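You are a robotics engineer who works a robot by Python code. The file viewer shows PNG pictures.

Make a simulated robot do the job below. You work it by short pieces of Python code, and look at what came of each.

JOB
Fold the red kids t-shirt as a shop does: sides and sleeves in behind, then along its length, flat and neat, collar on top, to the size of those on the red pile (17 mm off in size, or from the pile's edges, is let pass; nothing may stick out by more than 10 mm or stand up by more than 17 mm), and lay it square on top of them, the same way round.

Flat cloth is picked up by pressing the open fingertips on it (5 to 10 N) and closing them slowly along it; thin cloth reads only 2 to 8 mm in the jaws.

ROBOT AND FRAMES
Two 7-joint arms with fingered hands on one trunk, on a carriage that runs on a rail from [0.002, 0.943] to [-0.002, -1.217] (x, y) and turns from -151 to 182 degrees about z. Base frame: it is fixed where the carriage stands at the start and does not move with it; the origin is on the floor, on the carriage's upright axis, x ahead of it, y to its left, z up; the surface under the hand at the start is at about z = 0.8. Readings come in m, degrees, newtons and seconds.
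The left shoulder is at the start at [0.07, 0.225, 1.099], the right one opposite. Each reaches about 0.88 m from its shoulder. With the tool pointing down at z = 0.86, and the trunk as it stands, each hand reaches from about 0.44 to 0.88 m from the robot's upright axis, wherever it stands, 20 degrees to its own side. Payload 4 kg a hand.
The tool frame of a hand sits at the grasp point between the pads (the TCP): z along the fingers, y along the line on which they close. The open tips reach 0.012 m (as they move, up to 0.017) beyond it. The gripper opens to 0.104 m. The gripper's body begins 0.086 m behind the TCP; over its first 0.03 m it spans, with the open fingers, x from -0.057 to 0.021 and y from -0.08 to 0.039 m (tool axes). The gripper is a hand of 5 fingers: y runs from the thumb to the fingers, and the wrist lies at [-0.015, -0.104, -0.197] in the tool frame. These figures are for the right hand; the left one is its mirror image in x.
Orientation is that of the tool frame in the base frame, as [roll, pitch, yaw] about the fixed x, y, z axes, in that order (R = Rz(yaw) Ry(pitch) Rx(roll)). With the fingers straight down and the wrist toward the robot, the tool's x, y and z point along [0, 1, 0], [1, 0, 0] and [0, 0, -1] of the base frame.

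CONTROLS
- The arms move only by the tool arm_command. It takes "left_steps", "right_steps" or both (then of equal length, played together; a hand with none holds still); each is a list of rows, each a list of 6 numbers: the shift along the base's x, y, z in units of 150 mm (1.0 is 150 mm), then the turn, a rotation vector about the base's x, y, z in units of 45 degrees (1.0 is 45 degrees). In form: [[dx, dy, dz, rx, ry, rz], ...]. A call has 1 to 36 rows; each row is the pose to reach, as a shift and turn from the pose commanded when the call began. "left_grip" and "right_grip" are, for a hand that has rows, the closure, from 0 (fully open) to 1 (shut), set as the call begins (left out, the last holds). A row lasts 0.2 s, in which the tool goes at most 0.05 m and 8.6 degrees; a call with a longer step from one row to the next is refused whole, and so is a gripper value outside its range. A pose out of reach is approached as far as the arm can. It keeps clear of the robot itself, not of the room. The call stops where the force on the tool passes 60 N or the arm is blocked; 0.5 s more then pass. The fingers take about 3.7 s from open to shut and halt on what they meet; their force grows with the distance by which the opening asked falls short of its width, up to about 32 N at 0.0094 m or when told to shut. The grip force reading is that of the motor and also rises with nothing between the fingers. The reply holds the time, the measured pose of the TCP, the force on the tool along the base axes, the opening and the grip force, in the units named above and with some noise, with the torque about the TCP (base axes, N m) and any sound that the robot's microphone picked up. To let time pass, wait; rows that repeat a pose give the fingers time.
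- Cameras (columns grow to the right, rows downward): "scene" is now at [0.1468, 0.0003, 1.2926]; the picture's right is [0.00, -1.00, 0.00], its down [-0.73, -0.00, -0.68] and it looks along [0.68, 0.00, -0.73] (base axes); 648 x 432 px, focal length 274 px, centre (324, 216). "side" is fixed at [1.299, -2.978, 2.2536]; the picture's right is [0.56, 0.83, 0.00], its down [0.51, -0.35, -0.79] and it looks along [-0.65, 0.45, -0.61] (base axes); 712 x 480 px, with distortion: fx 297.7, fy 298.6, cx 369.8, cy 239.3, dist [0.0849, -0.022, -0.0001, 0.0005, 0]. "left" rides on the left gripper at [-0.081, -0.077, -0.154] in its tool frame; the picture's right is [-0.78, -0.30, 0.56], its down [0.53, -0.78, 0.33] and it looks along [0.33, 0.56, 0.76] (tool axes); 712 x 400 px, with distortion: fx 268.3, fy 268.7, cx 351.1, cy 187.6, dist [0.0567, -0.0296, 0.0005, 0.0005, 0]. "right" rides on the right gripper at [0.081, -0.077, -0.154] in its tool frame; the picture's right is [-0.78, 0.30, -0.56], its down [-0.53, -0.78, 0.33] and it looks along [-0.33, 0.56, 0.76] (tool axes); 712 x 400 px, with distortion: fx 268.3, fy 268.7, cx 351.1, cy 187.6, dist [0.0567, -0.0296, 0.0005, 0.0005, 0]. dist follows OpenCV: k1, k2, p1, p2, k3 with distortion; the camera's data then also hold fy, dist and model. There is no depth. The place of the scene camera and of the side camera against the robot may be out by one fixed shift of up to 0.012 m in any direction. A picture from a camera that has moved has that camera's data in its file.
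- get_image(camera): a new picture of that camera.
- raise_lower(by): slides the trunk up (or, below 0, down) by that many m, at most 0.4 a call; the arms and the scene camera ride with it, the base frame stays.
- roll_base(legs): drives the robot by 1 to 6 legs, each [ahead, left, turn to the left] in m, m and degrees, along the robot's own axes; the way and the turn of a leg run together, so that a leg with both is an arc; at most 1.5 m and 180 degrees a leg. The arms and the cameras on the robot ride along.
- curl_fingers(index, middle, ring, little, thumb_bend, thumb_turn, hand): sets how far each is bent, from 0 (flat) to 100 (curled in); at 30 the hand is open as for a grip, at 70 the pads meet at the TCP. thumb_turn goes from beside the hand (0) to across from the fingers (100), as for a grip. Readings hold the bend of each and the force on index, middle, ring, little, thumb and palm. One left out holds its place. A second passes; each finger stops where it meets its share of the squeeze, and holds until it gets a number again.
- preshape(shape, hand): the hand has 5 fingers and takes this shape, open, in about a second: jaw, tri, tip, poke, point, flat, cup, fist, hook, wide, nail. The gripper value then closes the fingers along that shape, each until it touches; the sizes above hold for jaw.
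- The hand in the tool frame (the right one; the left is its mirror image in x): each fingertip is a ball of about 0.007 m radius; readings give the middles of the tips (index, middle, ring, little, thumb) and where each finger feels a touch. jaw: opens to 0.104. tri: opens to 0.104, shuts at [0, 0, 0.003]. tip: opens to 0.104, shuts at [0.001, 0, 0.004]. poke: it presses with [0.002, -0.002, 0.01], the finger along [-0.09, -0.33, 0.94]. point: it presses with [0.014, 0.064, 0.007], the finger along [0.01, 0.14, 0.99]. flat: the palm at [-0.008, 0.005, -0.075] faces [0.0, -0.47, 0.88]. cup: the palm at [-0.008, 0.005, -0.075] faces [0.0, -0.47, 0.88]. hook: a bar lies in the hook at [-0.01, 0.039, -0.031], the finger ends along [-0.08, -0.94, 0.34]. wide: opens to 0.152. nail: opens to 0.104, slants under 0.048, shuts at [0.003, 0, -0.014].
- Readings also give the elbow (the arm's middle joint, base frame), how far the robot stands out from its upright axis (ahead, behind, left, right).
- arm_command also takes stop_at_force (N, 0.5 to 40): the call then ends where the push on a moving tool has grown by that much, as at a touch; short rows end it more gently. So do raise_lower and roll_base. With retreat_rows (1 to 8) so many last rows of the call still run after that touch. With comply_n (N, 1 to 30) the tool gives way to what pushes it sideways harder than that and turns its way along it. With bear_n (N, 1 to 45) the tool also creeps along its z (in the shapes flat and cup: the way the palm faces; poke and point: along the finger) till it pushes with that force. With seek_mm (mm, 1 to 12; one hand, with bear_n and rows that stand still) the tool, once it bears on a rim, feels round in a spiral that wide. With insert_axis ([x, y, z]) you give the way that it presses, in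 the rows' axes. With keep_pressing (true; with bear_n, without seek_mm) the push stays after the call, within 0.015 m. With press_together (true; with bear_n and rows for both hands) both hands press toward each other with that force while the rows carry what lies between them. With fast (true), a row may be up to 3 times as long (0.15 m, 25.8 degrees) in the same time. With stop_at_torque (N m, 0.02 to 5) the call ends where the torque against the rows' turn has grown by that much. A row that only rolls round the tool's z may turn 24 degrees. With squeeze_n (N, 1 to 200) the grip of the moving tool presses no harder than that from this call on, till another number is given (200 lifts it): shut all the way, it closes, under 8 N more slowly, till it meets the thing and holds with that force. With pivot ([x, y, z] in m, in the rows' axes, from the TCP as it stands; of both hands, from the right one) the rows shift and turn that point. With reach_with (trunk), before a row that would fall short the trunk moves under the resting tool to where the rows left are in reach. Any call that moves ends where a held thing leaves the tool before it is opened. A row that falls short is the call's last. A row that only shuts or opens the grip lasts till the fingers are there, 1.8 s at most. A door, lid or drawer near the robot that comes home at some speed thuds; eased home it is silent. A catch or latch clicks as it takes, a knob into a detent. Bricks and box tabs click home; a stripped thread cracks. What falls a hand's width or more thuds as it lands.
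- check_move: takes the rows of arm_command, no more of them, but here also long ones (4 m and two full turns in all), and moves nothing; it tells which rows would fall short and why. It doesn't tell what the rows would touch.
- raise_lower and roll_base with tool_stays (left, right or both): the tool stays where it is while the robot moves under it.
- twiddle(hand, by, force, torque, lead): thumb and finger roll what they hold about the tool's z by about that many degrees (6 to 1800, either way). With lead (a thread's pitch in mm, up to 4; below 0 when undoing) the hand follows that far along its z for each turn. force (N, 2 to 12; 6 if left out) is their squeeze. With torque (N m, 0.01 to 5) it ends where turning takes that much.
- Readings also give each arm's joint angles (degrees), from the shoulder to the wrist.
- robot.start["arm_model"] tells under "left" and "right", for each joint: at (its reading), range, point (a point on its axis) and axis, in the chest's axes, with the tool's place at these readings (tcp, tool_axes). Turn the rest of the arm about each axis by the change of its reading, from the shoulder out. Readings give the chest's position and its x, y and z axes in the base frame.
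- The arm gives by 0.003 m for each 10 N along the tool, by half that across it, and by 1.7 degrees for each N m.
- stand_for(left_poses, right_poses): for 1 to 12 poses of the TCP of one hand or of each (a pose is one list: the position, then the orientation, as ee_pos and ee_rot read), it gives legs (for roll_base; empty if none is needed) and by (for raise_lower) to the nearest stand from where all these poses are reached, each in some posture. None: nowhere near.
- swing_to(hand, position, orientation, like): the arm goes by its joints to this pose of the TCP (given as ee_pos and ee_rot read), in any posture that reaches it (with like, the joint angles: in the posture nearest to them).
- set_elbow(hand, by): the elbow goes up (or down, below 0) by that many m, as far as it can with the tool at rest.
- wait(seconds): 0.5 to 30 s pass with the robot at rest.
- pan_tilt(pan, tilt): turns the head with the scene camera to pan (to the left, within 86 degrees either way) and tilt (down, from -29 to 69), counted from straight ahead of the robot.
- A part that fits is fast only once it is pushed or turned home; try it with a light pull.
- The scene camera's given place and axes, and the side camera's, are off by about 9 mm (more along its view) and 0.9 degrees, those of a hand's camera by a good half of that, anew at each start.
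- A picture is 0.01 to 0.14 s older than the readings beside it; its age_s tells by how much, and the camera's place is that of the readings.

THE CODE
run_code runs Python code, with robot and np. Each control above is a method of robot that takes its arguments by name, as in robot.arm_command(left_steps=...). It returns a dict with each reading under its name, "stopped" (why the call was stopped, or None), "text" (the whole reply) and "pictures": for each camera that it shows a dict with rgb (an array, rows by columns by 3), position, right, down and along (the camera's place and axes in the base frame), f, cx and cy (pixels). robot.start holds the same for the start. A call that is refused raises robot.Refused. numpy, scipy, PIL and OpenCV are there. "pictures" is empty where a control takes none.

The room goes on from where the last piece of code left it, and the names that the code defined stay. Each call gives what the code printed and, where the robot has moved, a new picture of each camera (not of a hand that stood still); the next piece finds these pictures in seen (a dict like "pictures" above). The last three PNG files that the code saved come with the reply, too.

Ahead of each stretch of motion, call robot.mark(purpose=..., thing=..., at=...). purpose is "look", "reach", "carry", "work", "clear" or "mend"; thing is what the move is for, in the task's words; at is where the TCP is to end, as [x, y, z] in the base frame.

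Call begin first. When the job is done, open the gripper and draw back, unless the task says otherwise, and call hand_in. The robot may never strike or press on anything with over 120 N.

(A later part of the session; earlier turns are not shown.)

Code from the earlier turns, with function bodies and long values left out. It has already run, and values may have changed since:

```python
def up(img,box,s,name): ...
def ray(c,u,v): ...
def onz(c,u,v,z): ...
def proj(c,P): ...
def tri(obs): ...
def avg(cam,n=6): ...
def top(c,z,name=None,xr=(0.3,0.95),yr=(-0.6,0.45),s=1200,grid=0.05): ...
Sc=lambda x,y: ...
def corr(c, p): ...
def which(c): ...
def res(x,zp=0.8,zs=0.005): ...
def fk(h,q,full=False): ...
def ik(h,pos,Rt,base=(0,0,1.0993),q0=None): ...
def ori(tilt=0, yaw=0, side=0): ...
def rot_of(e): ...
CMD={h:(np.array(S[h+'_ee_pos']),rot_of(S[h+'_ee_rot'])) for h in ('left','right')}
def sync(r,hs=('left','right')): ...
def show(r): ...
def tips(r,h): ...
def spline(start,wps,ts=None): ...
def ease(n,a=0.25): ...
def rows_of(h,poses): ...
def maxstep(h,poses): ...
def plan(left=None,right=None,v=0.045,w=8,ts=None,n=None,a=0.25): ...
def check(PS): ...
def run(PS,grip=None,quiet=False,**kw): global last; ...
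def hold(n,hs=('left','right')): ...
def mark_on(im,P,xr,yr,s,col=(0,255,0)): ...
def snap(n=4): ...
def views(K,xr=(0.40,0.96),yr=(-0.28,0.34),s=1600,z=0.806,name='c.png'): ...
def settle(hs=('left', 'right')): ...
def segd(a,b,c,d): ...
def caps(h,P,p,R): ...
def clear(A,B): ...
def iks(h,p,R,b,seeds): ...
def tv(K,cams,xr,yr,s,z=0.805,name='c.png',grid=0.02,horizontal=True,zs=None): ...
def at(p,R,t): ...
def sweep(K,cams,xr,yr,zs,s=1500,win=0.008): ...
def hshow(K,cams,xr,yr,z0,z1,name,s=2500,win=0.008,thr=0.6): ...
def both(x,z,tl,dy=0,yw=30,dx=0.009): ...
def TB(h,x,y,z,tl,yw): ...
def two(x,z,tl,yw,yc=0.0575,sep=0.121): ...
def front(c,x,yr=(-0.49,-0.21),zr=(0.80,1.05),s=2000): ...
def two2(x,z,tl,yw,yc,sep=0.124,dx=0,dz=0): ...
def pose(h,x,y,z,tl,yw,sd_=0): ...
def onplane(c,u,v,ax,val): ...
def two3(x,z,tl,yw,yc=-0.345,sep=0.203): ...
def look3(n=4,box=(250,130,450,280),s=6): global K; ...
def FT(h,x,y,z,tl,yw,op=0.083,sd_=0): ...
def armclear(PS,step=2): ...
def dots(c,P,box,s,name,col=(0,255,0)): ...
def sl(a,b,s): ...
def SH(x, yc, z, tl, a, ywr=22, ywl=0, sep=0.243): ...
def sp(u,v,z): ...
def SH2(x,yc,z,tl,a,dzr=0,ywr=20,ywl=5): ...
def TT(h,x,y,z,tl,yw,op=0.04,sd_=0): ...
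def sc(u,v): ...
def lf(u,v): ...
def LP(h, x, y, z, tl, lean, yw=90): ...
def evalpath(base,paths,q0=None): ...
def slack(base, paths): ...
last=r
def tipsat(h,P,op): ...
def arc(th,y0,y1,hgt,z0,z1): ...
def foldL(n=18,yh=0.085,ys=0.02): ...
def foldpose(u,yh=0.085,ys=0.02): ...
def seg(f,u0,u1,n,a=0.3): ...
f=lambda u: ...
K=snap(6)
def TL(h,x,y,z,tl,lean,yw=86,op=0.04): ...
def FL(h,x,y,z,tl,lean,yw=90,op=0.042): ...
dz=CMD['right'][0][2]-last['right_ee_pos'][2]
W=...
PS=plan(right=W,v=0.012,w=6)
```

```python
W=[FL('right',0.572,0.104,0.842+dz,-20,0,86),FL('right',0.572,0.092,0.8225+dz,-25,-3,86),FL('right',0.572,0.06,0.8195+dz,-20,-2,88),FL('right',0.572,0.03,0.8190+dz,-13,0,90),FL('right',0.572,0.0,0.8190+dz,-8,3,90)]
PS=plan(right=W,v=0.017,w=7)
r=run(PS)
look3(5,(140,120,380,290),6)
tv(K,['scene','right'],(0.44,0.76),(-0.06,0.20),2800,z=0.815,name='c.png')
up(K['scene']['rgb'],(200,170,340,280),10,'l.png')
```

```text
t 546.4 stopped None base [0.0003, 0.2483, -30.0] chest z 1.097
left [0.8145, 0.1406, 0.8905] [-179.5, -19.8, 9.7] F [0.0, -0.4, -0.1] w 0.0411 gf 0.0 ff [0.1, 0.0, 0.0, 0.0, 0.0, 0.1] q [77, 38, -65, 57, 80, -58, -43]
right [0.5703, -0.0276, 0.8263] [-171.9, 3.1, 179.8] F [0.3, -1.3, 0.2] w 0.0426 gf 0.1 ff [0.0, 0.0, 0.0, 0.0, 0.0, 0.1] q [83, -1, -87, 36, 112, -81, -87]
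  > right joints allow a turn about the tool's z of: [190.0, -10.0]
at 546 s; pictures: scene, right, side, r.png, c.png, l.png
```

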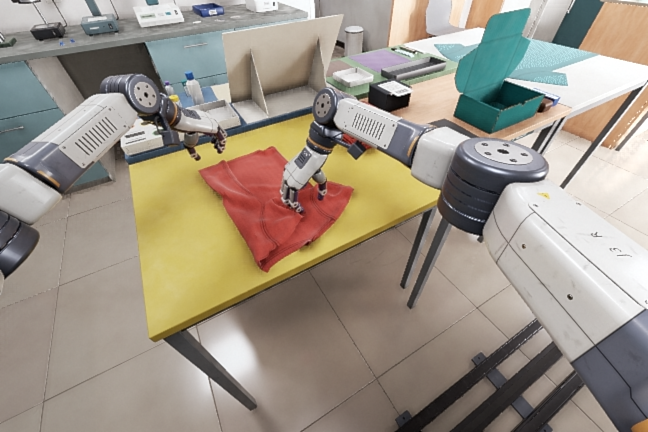

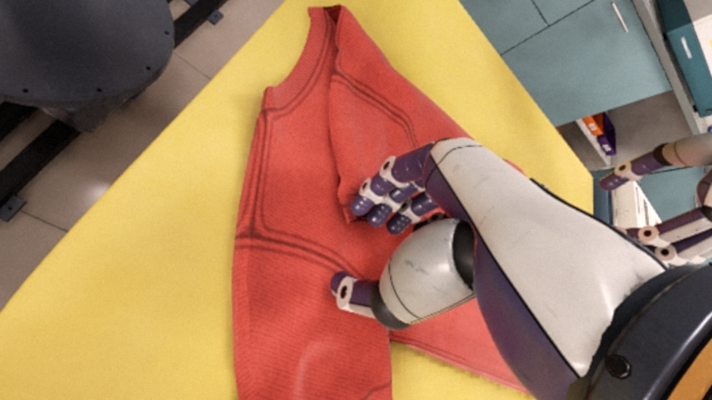

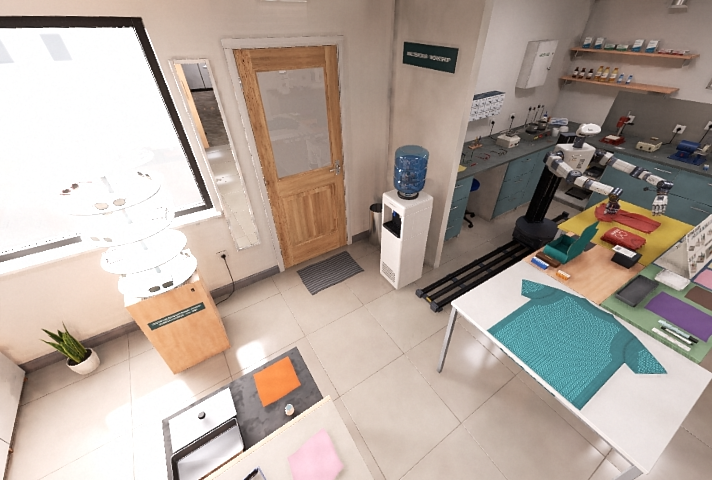

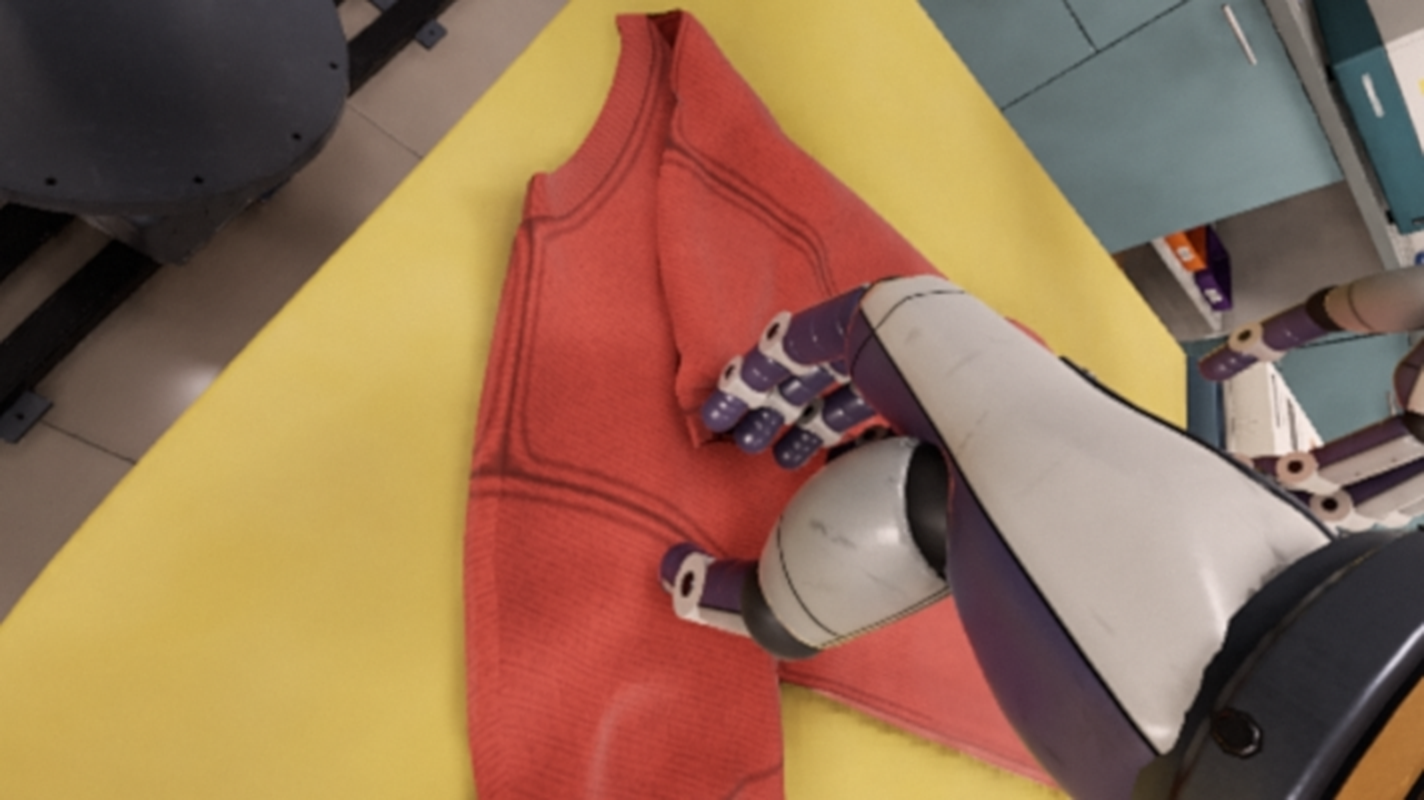

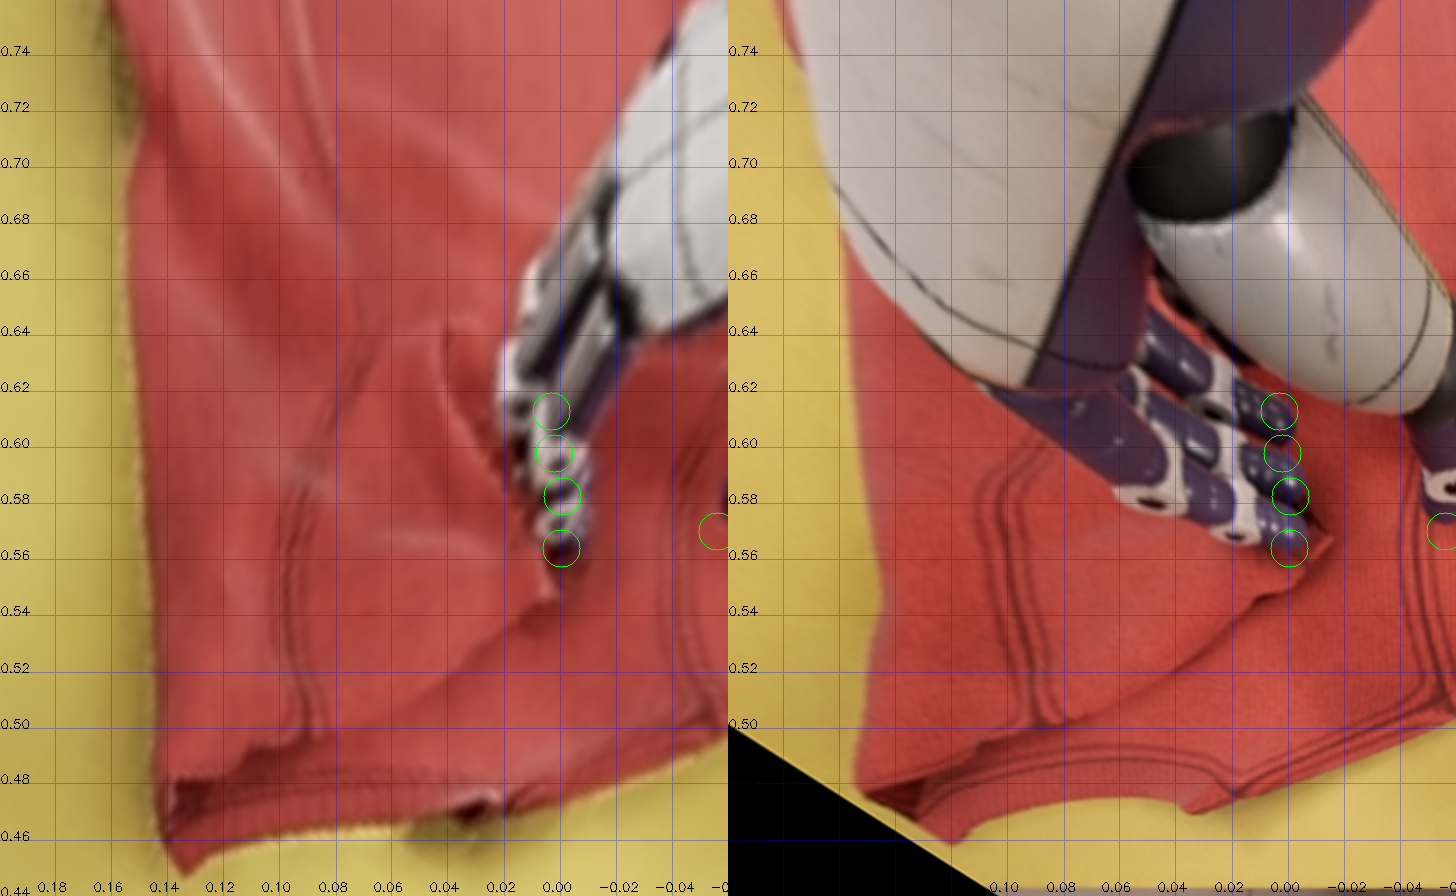

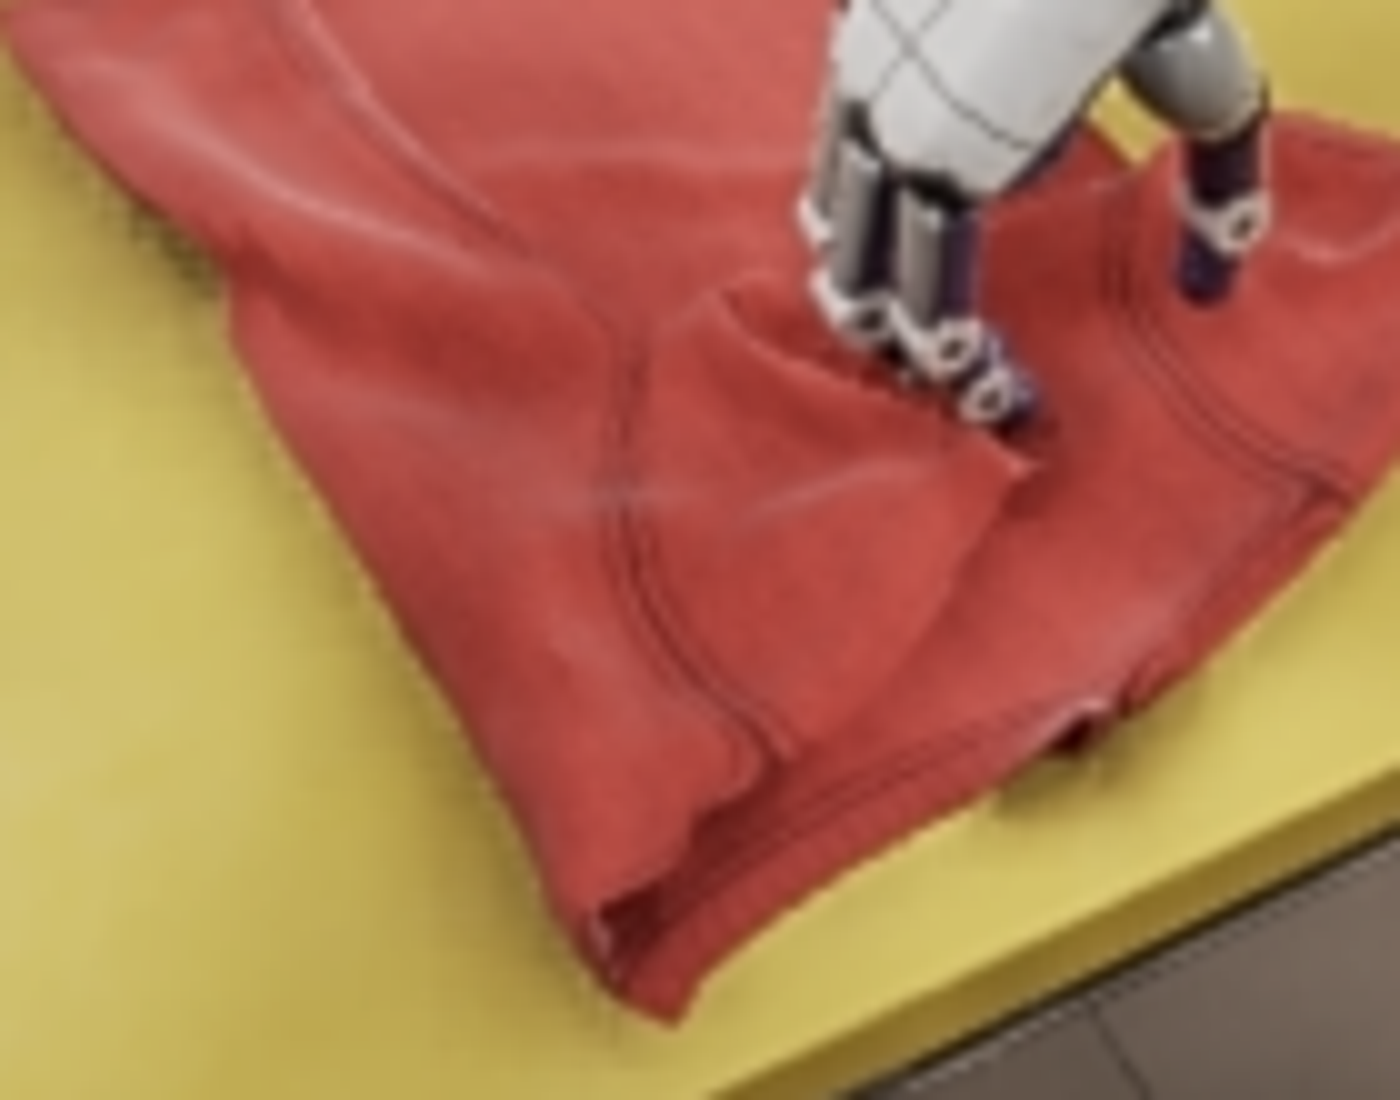

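```python
dzl=CMD['left'][0][2]-last['left_ee_pos'][2];print(dzl)
def FLl(x,y,z,tl,lean,yw=88): return FL('left',x,y,z+dzl,tl,lean,yw)
def FLr(x,y,z,tl,lean,yw=88): return FL('right',x,y,z+dz,tl,lean,yw)
A=plan(left=[FLl(0.765,0.108,0.865,-5,10),FLl(0.725,0.106,0.84,-9,4),FLl(0.722,0.106,0.8165,-10,3)],
       right=[FLr(0.570,0.003,0.845,-8,2),FLr(0.548,0.085,0.848,-10,0),FLr(0.545,0.096,0.8165,-12,-2)],v=0.025,w=7)
B={'left':[FLl(0.722,0.106+0.036*s,0.8165,-10,3) for s in ease(7)],'right':[FLr(0.545,0.096+0.036*s,0.8165,-12,-2) for s in ease(7)]}
P2={h:A[h]+B[h] for h in A};check(P2);print(armclear(P2))
```

```text
0.0045000000000000595
17 rows: every row is in reach
left fingertips at the last pose, as now bent (base frame): [[0.713, 0.143, 0.816], [0.73, 0.143, 0.817], [0.747, 0.143, 0.821], [0.762, 0.138, 0.833], [0.717, 0.199, 0.827]]
right fingertips at the last pose, as now bent (base frame): [[0.538, 0.131, 0.817], [0.555, 0.131, 0.817], [0.572, 0.132, 0.819], [0.587, 0.135, 0.83], [0.542, 0.076, 0.829]]
[np.float64(0.183), np.float64(0.167), np.float64(0.135), np.float64(0.092), np.float64(0.079), np.float64(0.079), np.float64(0.079), np.float64(0.079), np.float64(0.079), np.float64(0.079)]
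at 546 s; pictures: scene, side
```

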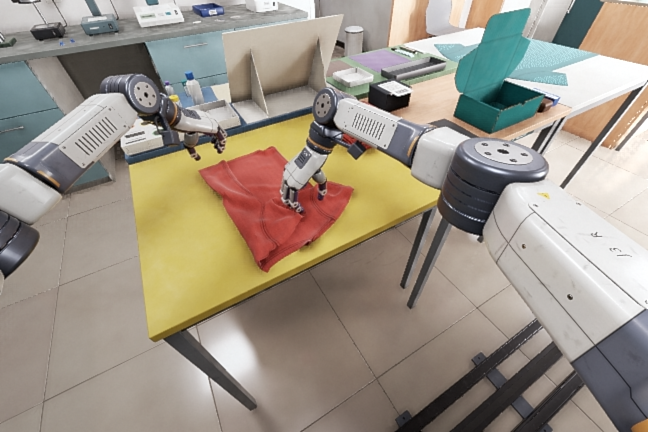

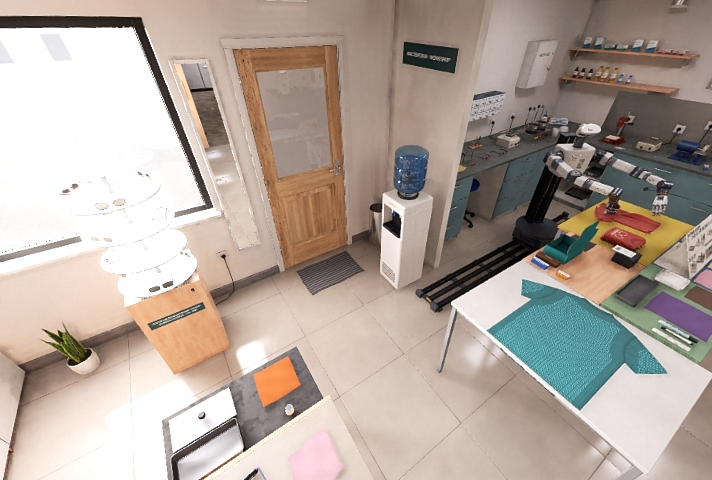

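```python
robot.mark(purpose='mend',thing='left side fold of the red t-shirt',at=[0.545,0.105,0.826])
r=run(P2)
look3(5,(140,120,380,290),6)
tv(K,['scene','right','left'],(0.42,0.92),(-0.08,0.26),1550,z=0.810,name='c.png')
up(K['scene']['rgb'],(170,130,370,290),7,'r.png')
print(np.round(tips(last,'left'),4),np.round(tips(last,'right'),4))
```

```text
t 550.1 stopped None base [0.0003, 0.2483, -30.0] chest z 1.0969
left [0.7176, 0.1698, 0.825] [-169.6, -2.9, 1.6] F [-0.1, -0.3, 0.0] w 0.0411 gf 0.0 ff [0.1, 0.0, 0.0, 0.1, 0.0, 0.1] q [72, 42, -67, 66, 88, -72, -41]
right [0.5428, 0.1048, 0.8261] [-167.7, -2.2, 178.0] F [0.3, -1.4, 0.4] w 0.0426 gf 0.1 ff [0.0, 0.0, 0.1, 0.0, 0.0, 0.1] q [85, -8, -92, 48, 110, -76, -64]
  > left joints allow a turn about the tool's z of: [40.0, -100.0]
  > right joints allow a turn about the tool's z of: [140.0, -20.0]
[[0.7131 0.143  0.8159]
 [0.7298 0.1432 0.8162]
 [0.7466 0.1431 0.8208]
 [0.7612 0.1389 0.8328]
 [0.7165 0.1993 0.8272]] [[0.5367 0.1315 0.8162]
 [0.5552 0.1305 0.8166]
 [0.5711 0.1331 0.8188]
 [0.5872 0.1347 0.8306]
 [0.5419 0.0762 0.8296]]
at 550 s; pictures: scene, right, left, side, l.png, c.png, r.png
```

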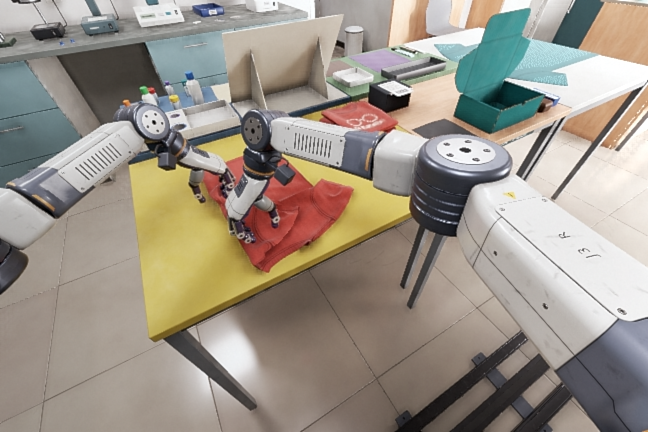

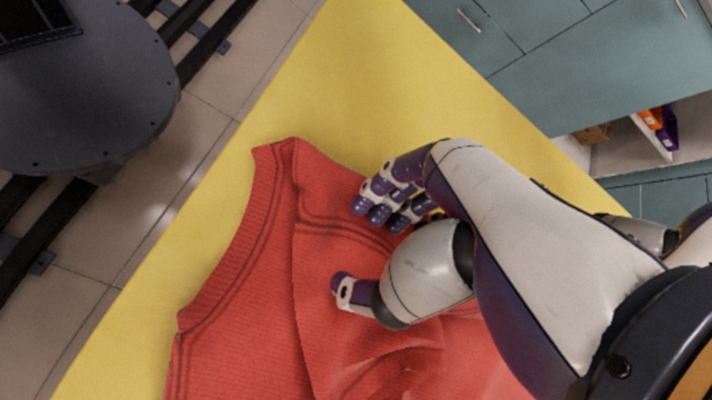

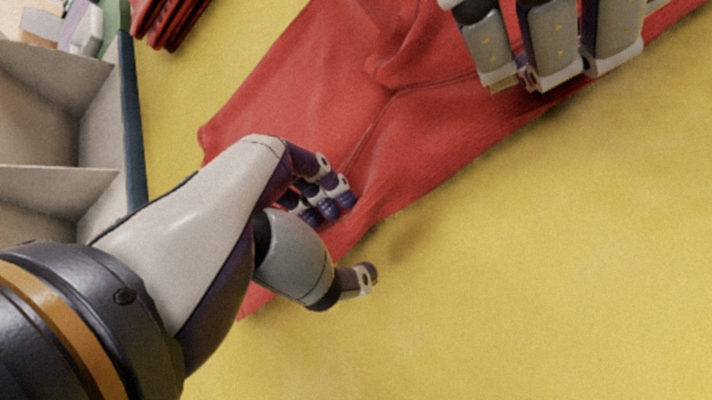

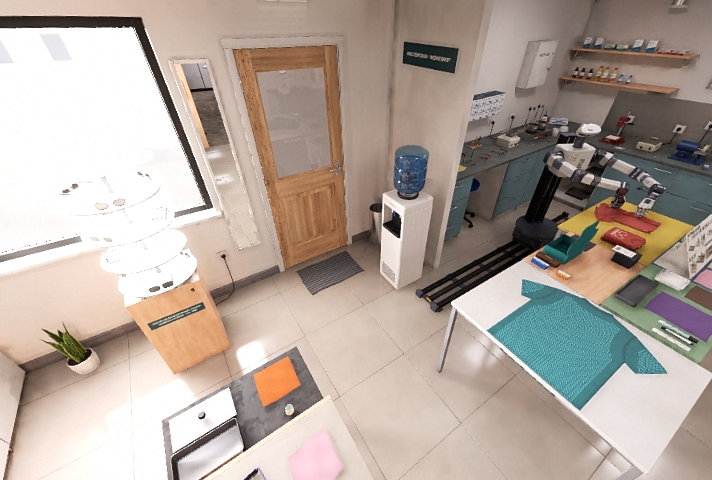

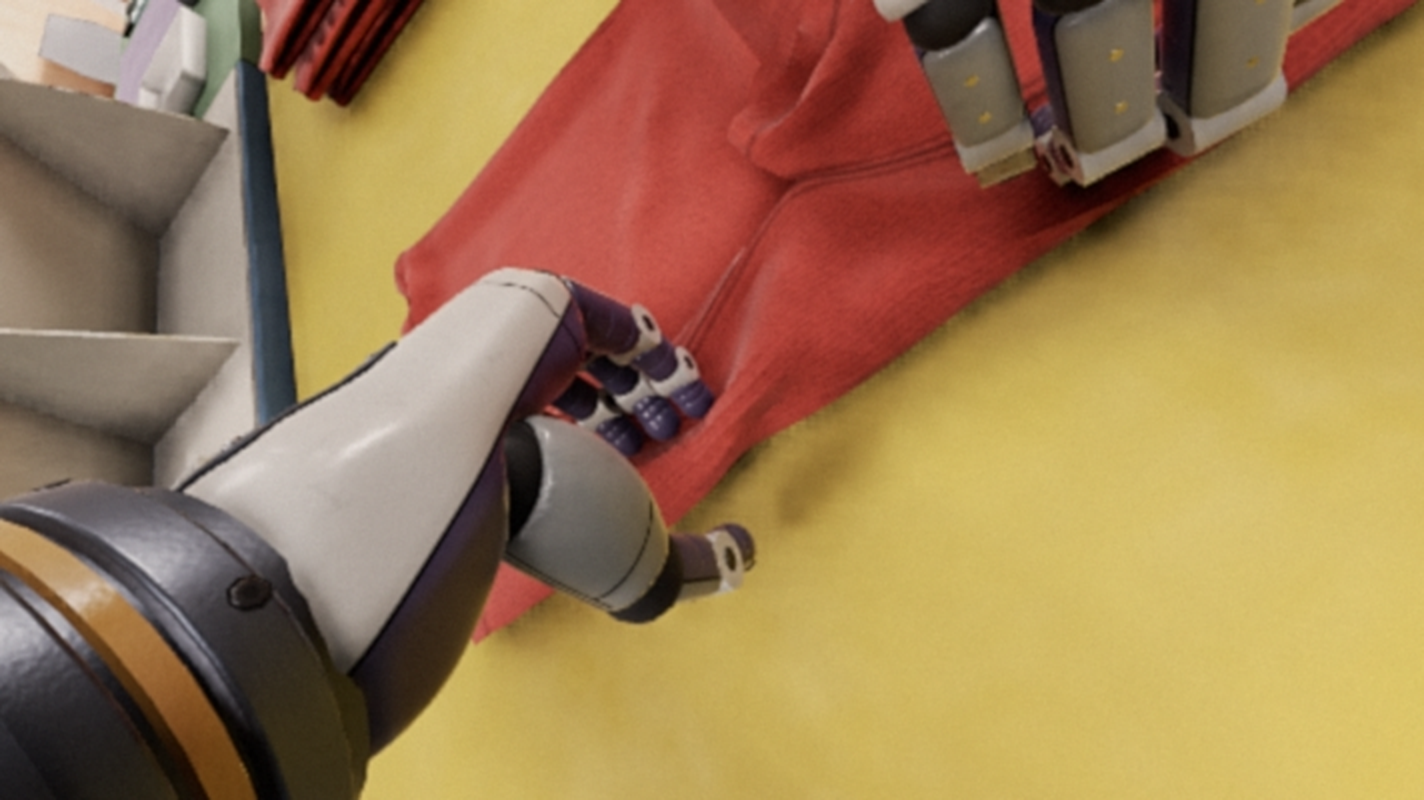

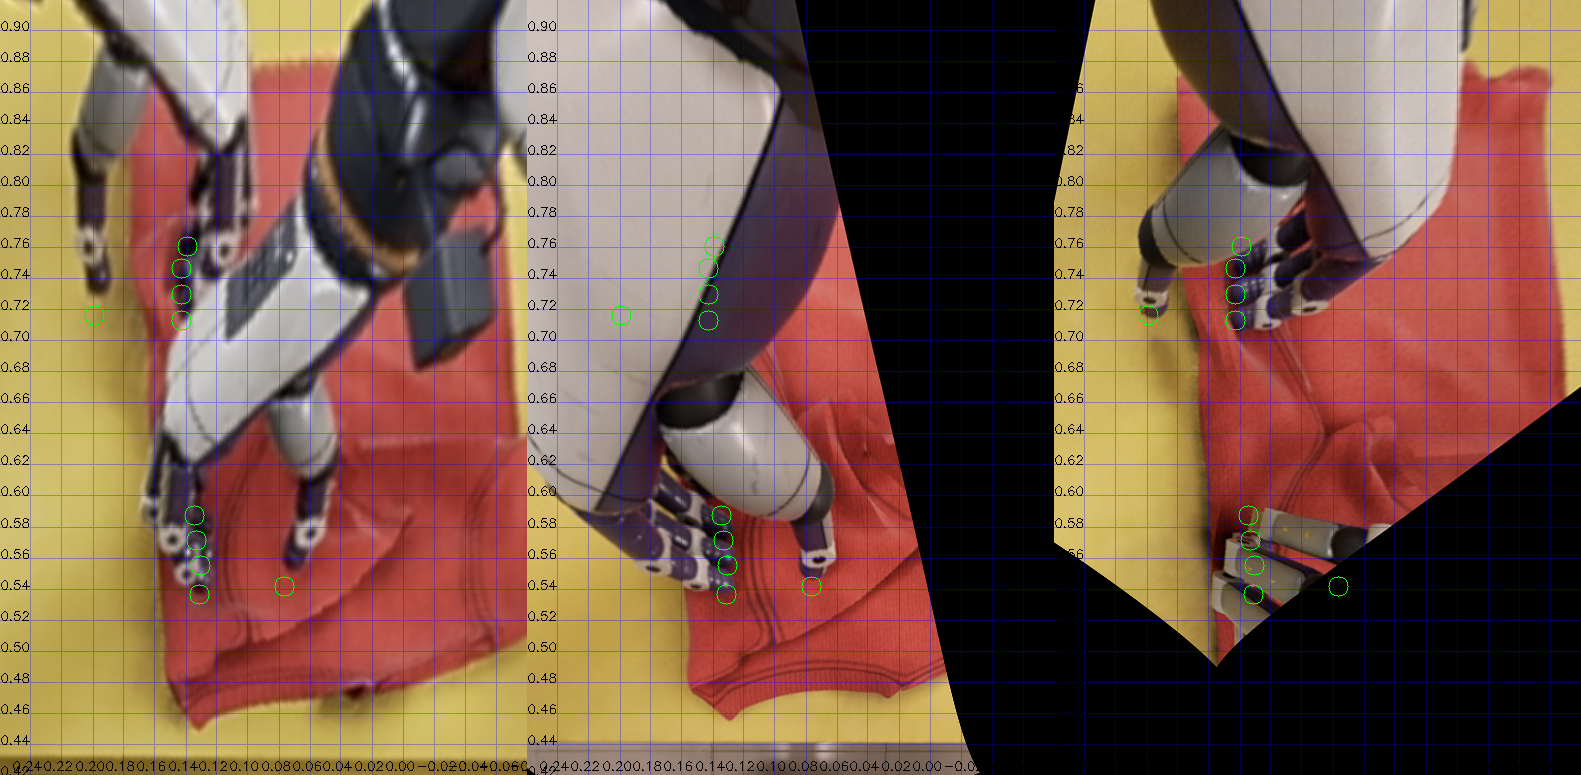

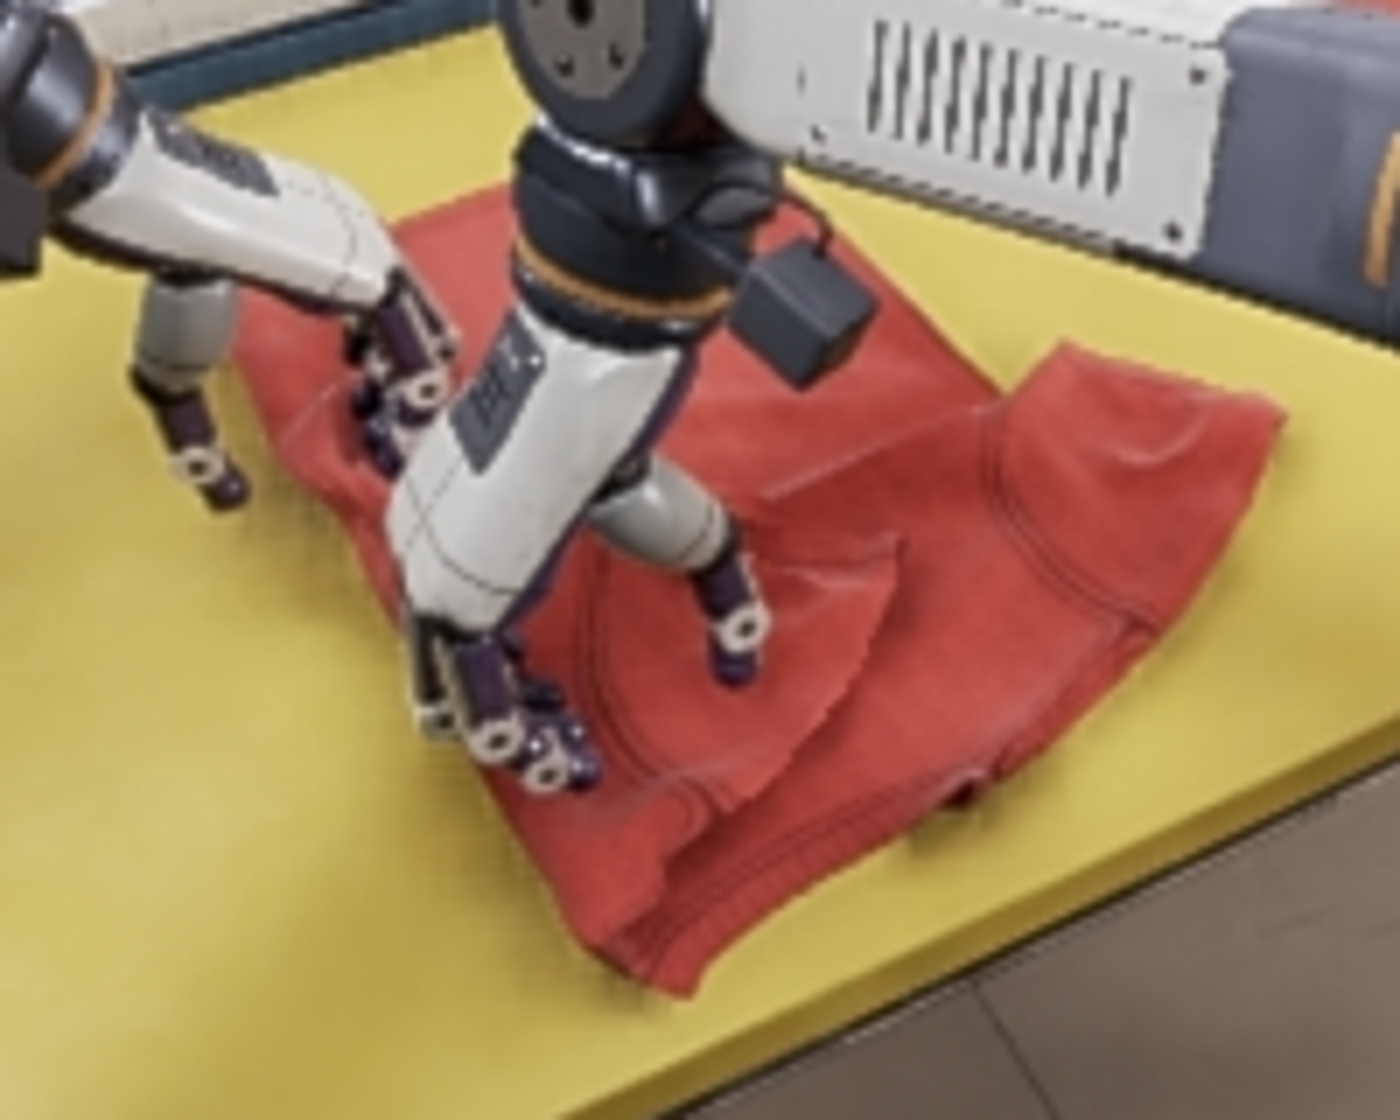

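```python
PS=plan(left=[FLl(0.722,0.145,0.8165,-10,3),FLl(0.722,0.145,0.83,-10,3)],right=[FLr(0.541,0.140,0.8150,-12,-2),FLr(0.536,0.149,0.8150,-12,-2)],n=5)
r=run(PS)
robot.mark(purpose='clear',thing='left side fold of the red t-shirt',at=[0.60,0.0,0.90])
PS=plan(left=[FLl(0.722,0.145,0.86,-8,3,84),LP('left',0.70,0.19,0.915,0,3,62)],right=[FLr(0.536,0.149,0.84,-12,-2),LP('right',0.57,0.04,0.895,-4,0,75),LP('right',0.62,-0.04,0.915,0,4,60)],v=0.035,w=8)
print(armclear(PS))
r=run(PS)
look3(6,(140,120,380,290),6)
tv(K,['scene','right','left'],(0.42,0.92),(-0.18,0.22),1330,z=0.810,name='c.png')
up(K['scene']['rgb'],(170,130,370,290),7,'r.png')
```

```text
t 551.5 stopped None base [0.0003, 0.2483, -30.0] chest z 1.0969
left [0.7182, 0.1732, 0.8387] [-169.6, -2.9, 1.6] F [-0.1, -0.3, 0.0] w 0.0411 gf 0.0 ff [0.0, 0.0, 0.0, 0.0, 0.0, 0.0] q [73, 43, -66, 66, 88, -73, -40]
right [0.5343, 0.122, 0.8251] [-167.7, -2.2, 177.9] F [0.5, -1.6, 0.3] w 0.0426 gf 0.0 ff [0.0, 0.0, 0.1, 0.1, 0.0, 0.1] q [84, -8, -92, 52, 109, -75, -61]
  > left joints allow a turn about the tool's z of: [40.0, -90.0]
  > right joints allow a turn about the tool's z of: [130.0, -20.0]
[np.float64(0.074), np.float64(0.08), np.float64(0.095), np.float64(0.116), np.float64(0.148), np.float64(0.154)]
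t 554.0 stopped None base [0.0003, 0.2483, -30.0] chest z 1.0995
left [0.6999, 0.1903, 0.9103] [-179.7, -2.6, 27.8] F [0.0, -0.5, 0.0] w 0.0411 gf 0.2 ff [0.0, 0.1, 0.1, 0.0, 0.0, 0.0] q [72, 56, -62, 89, 79, -66, -3]
right [0.6209, -0.0398, 0.9132] [-179.8, 4.0, 150.2] F [0.3, -1.0, 0.2] w 0.0426 gf 0.0 ff [0.0, 0.0, 0.0, 0.0, 0.0, 0.1] q [88, 1, -81, 36, 111, -71, -61]
  > left joints allow a turn about the tool's z of: [100.0, -190.0]
  > right joints allow a turn about the tool's z of: [140.0, -10.0]
at 554 s; pictures: scene, right, left, side, l.png, c.png, r.png
```

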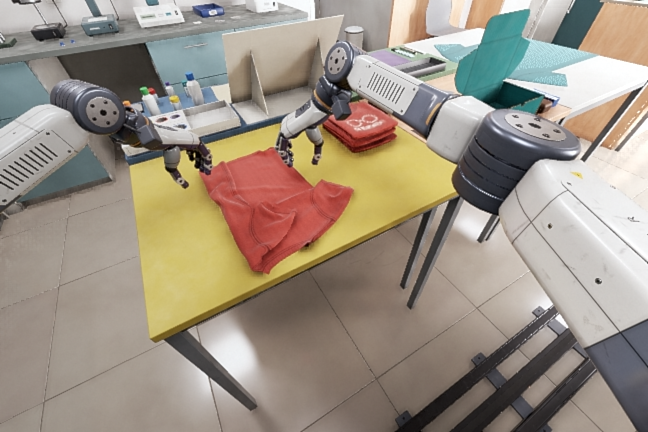

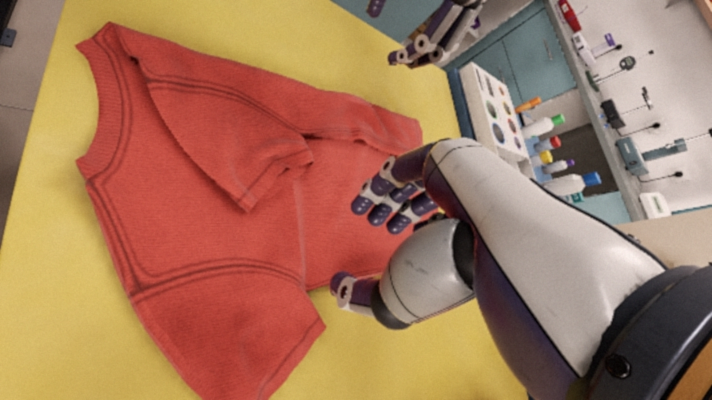

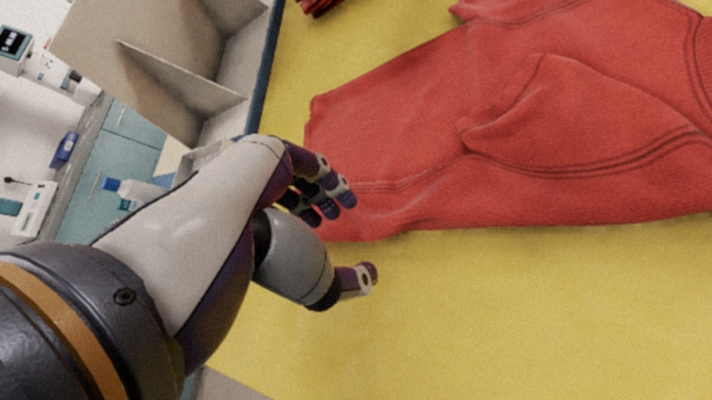

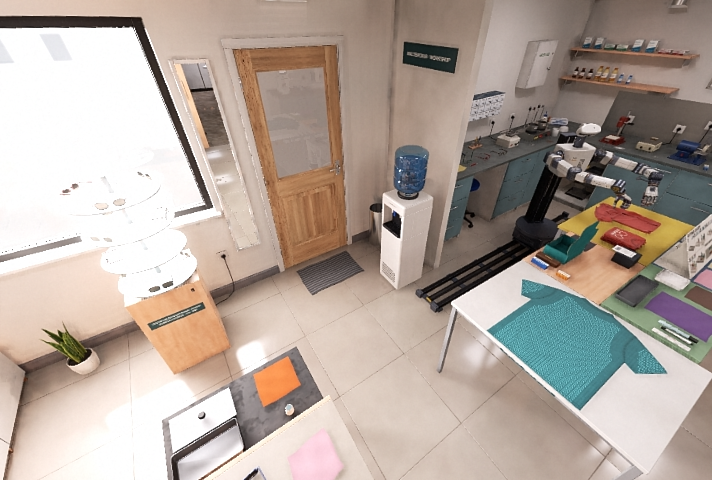

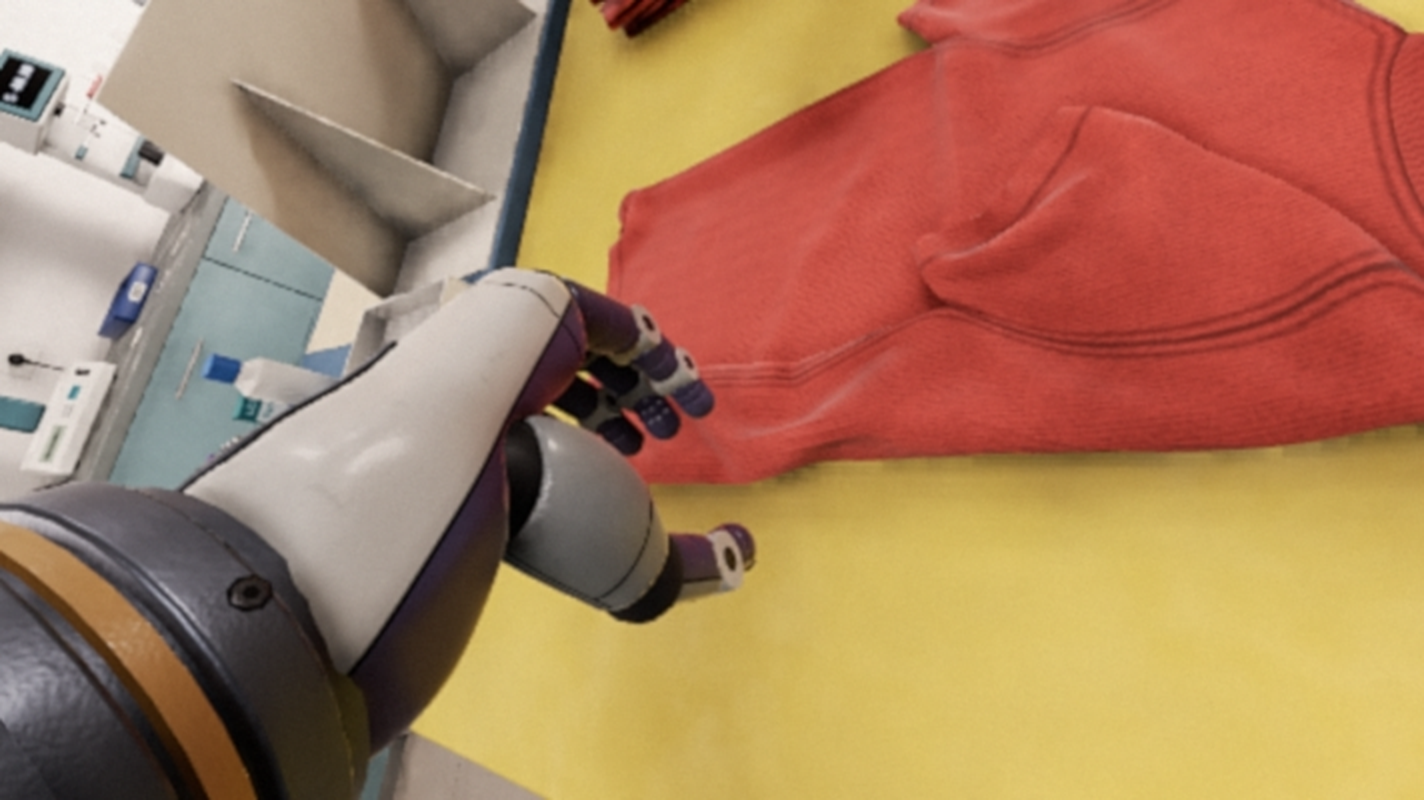

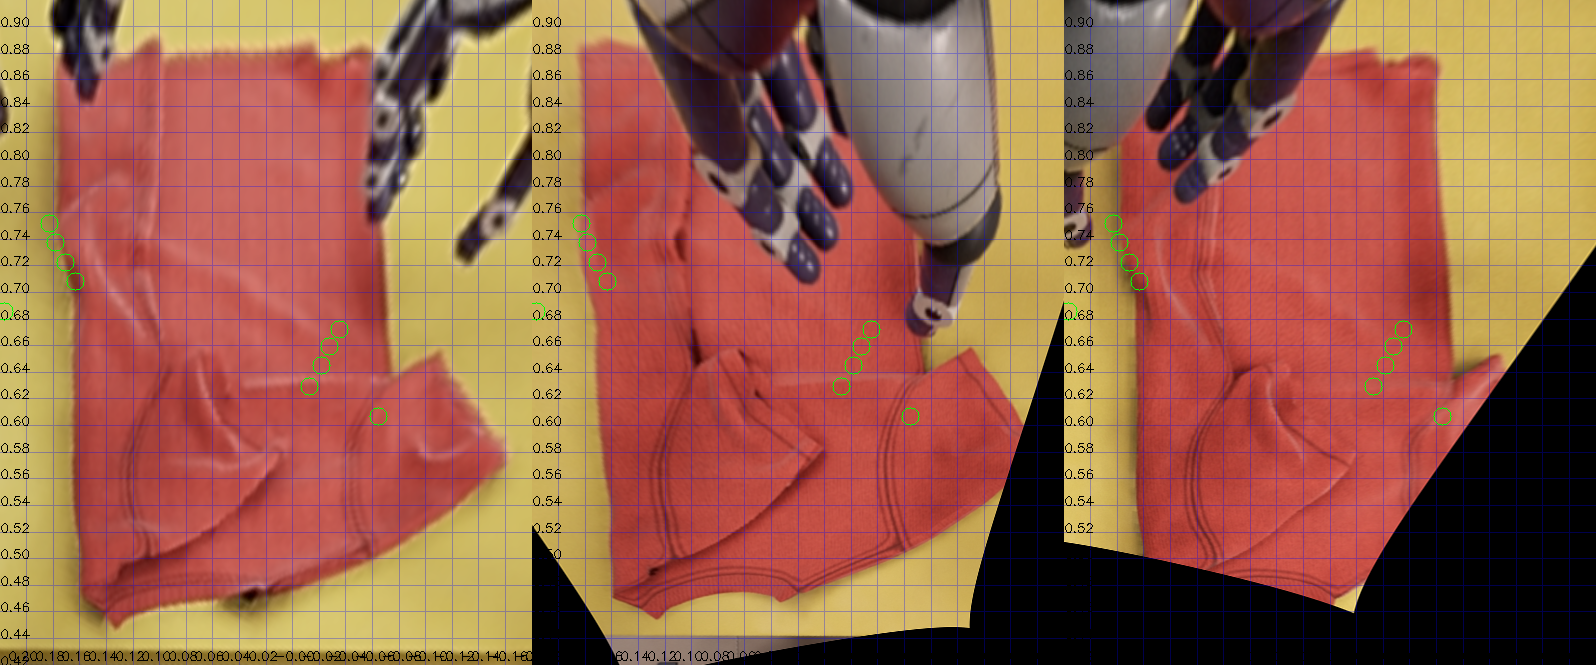

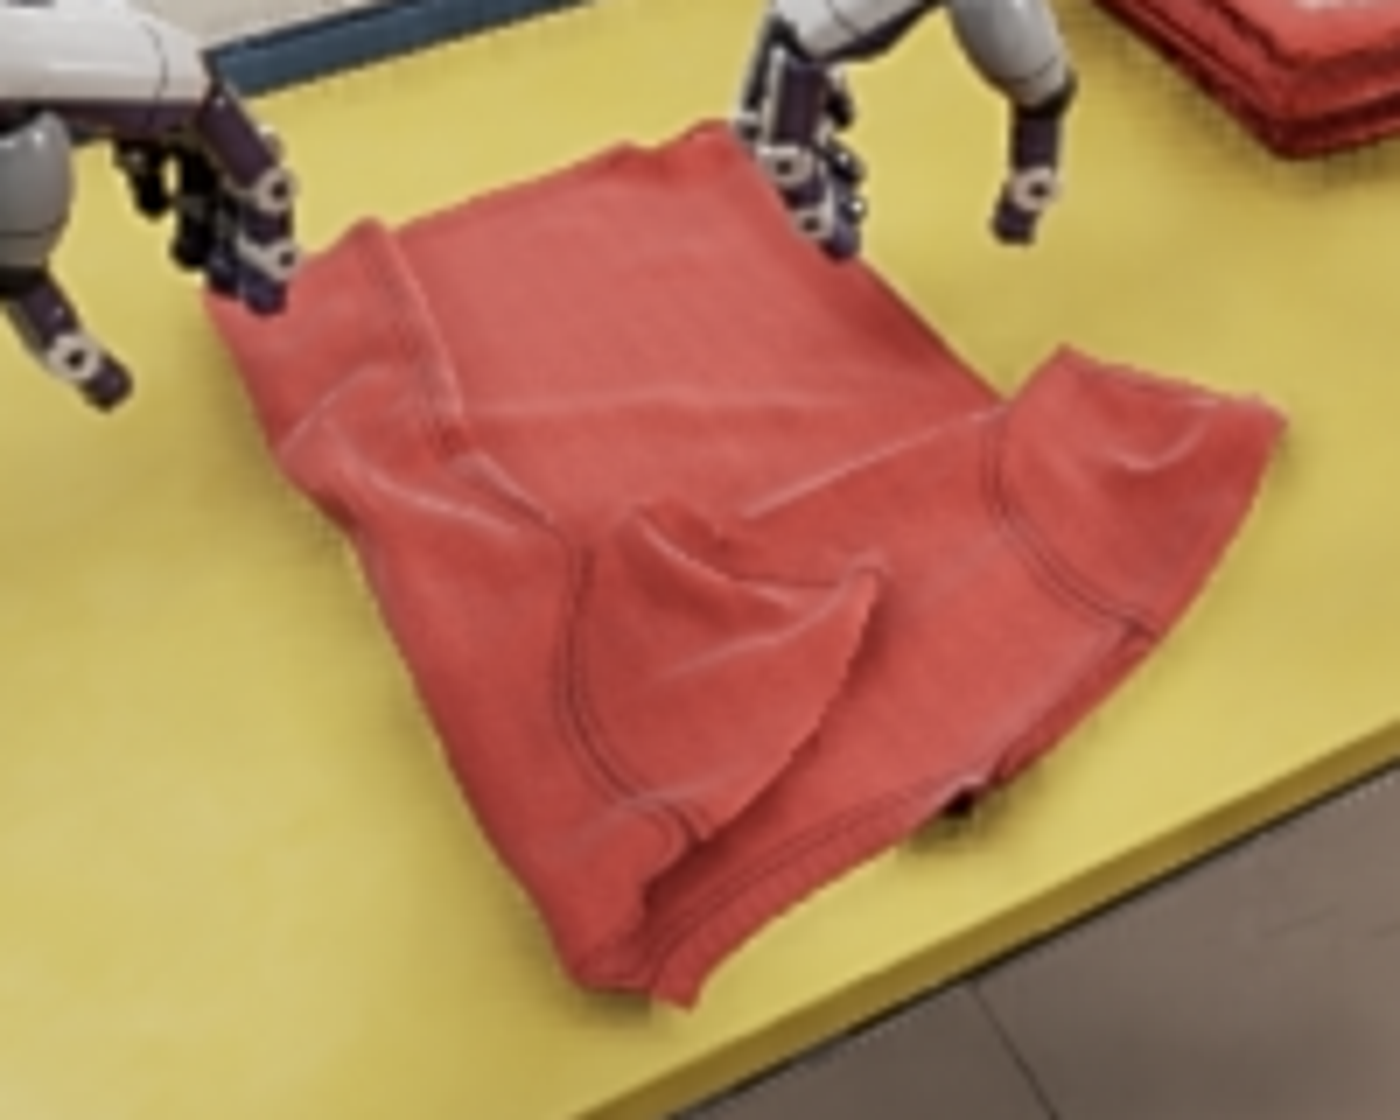

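```python
K=snap(10)
Z,Q=hshow(K,['right','left','scene'],(0.44,0.90),(-0.08,0.20),0.8,0.84,'a.png',s=2400,win=0.008,thr=0.45)
Z,Q=hshow(K,['scene','right'],(0.44,0.90),(-0.18,0.20),0.8,0.84,'b.png',s=2000,win=0.008,thr=0.5)
```

```text
at 554 s; pictures: a.png, b.png
```

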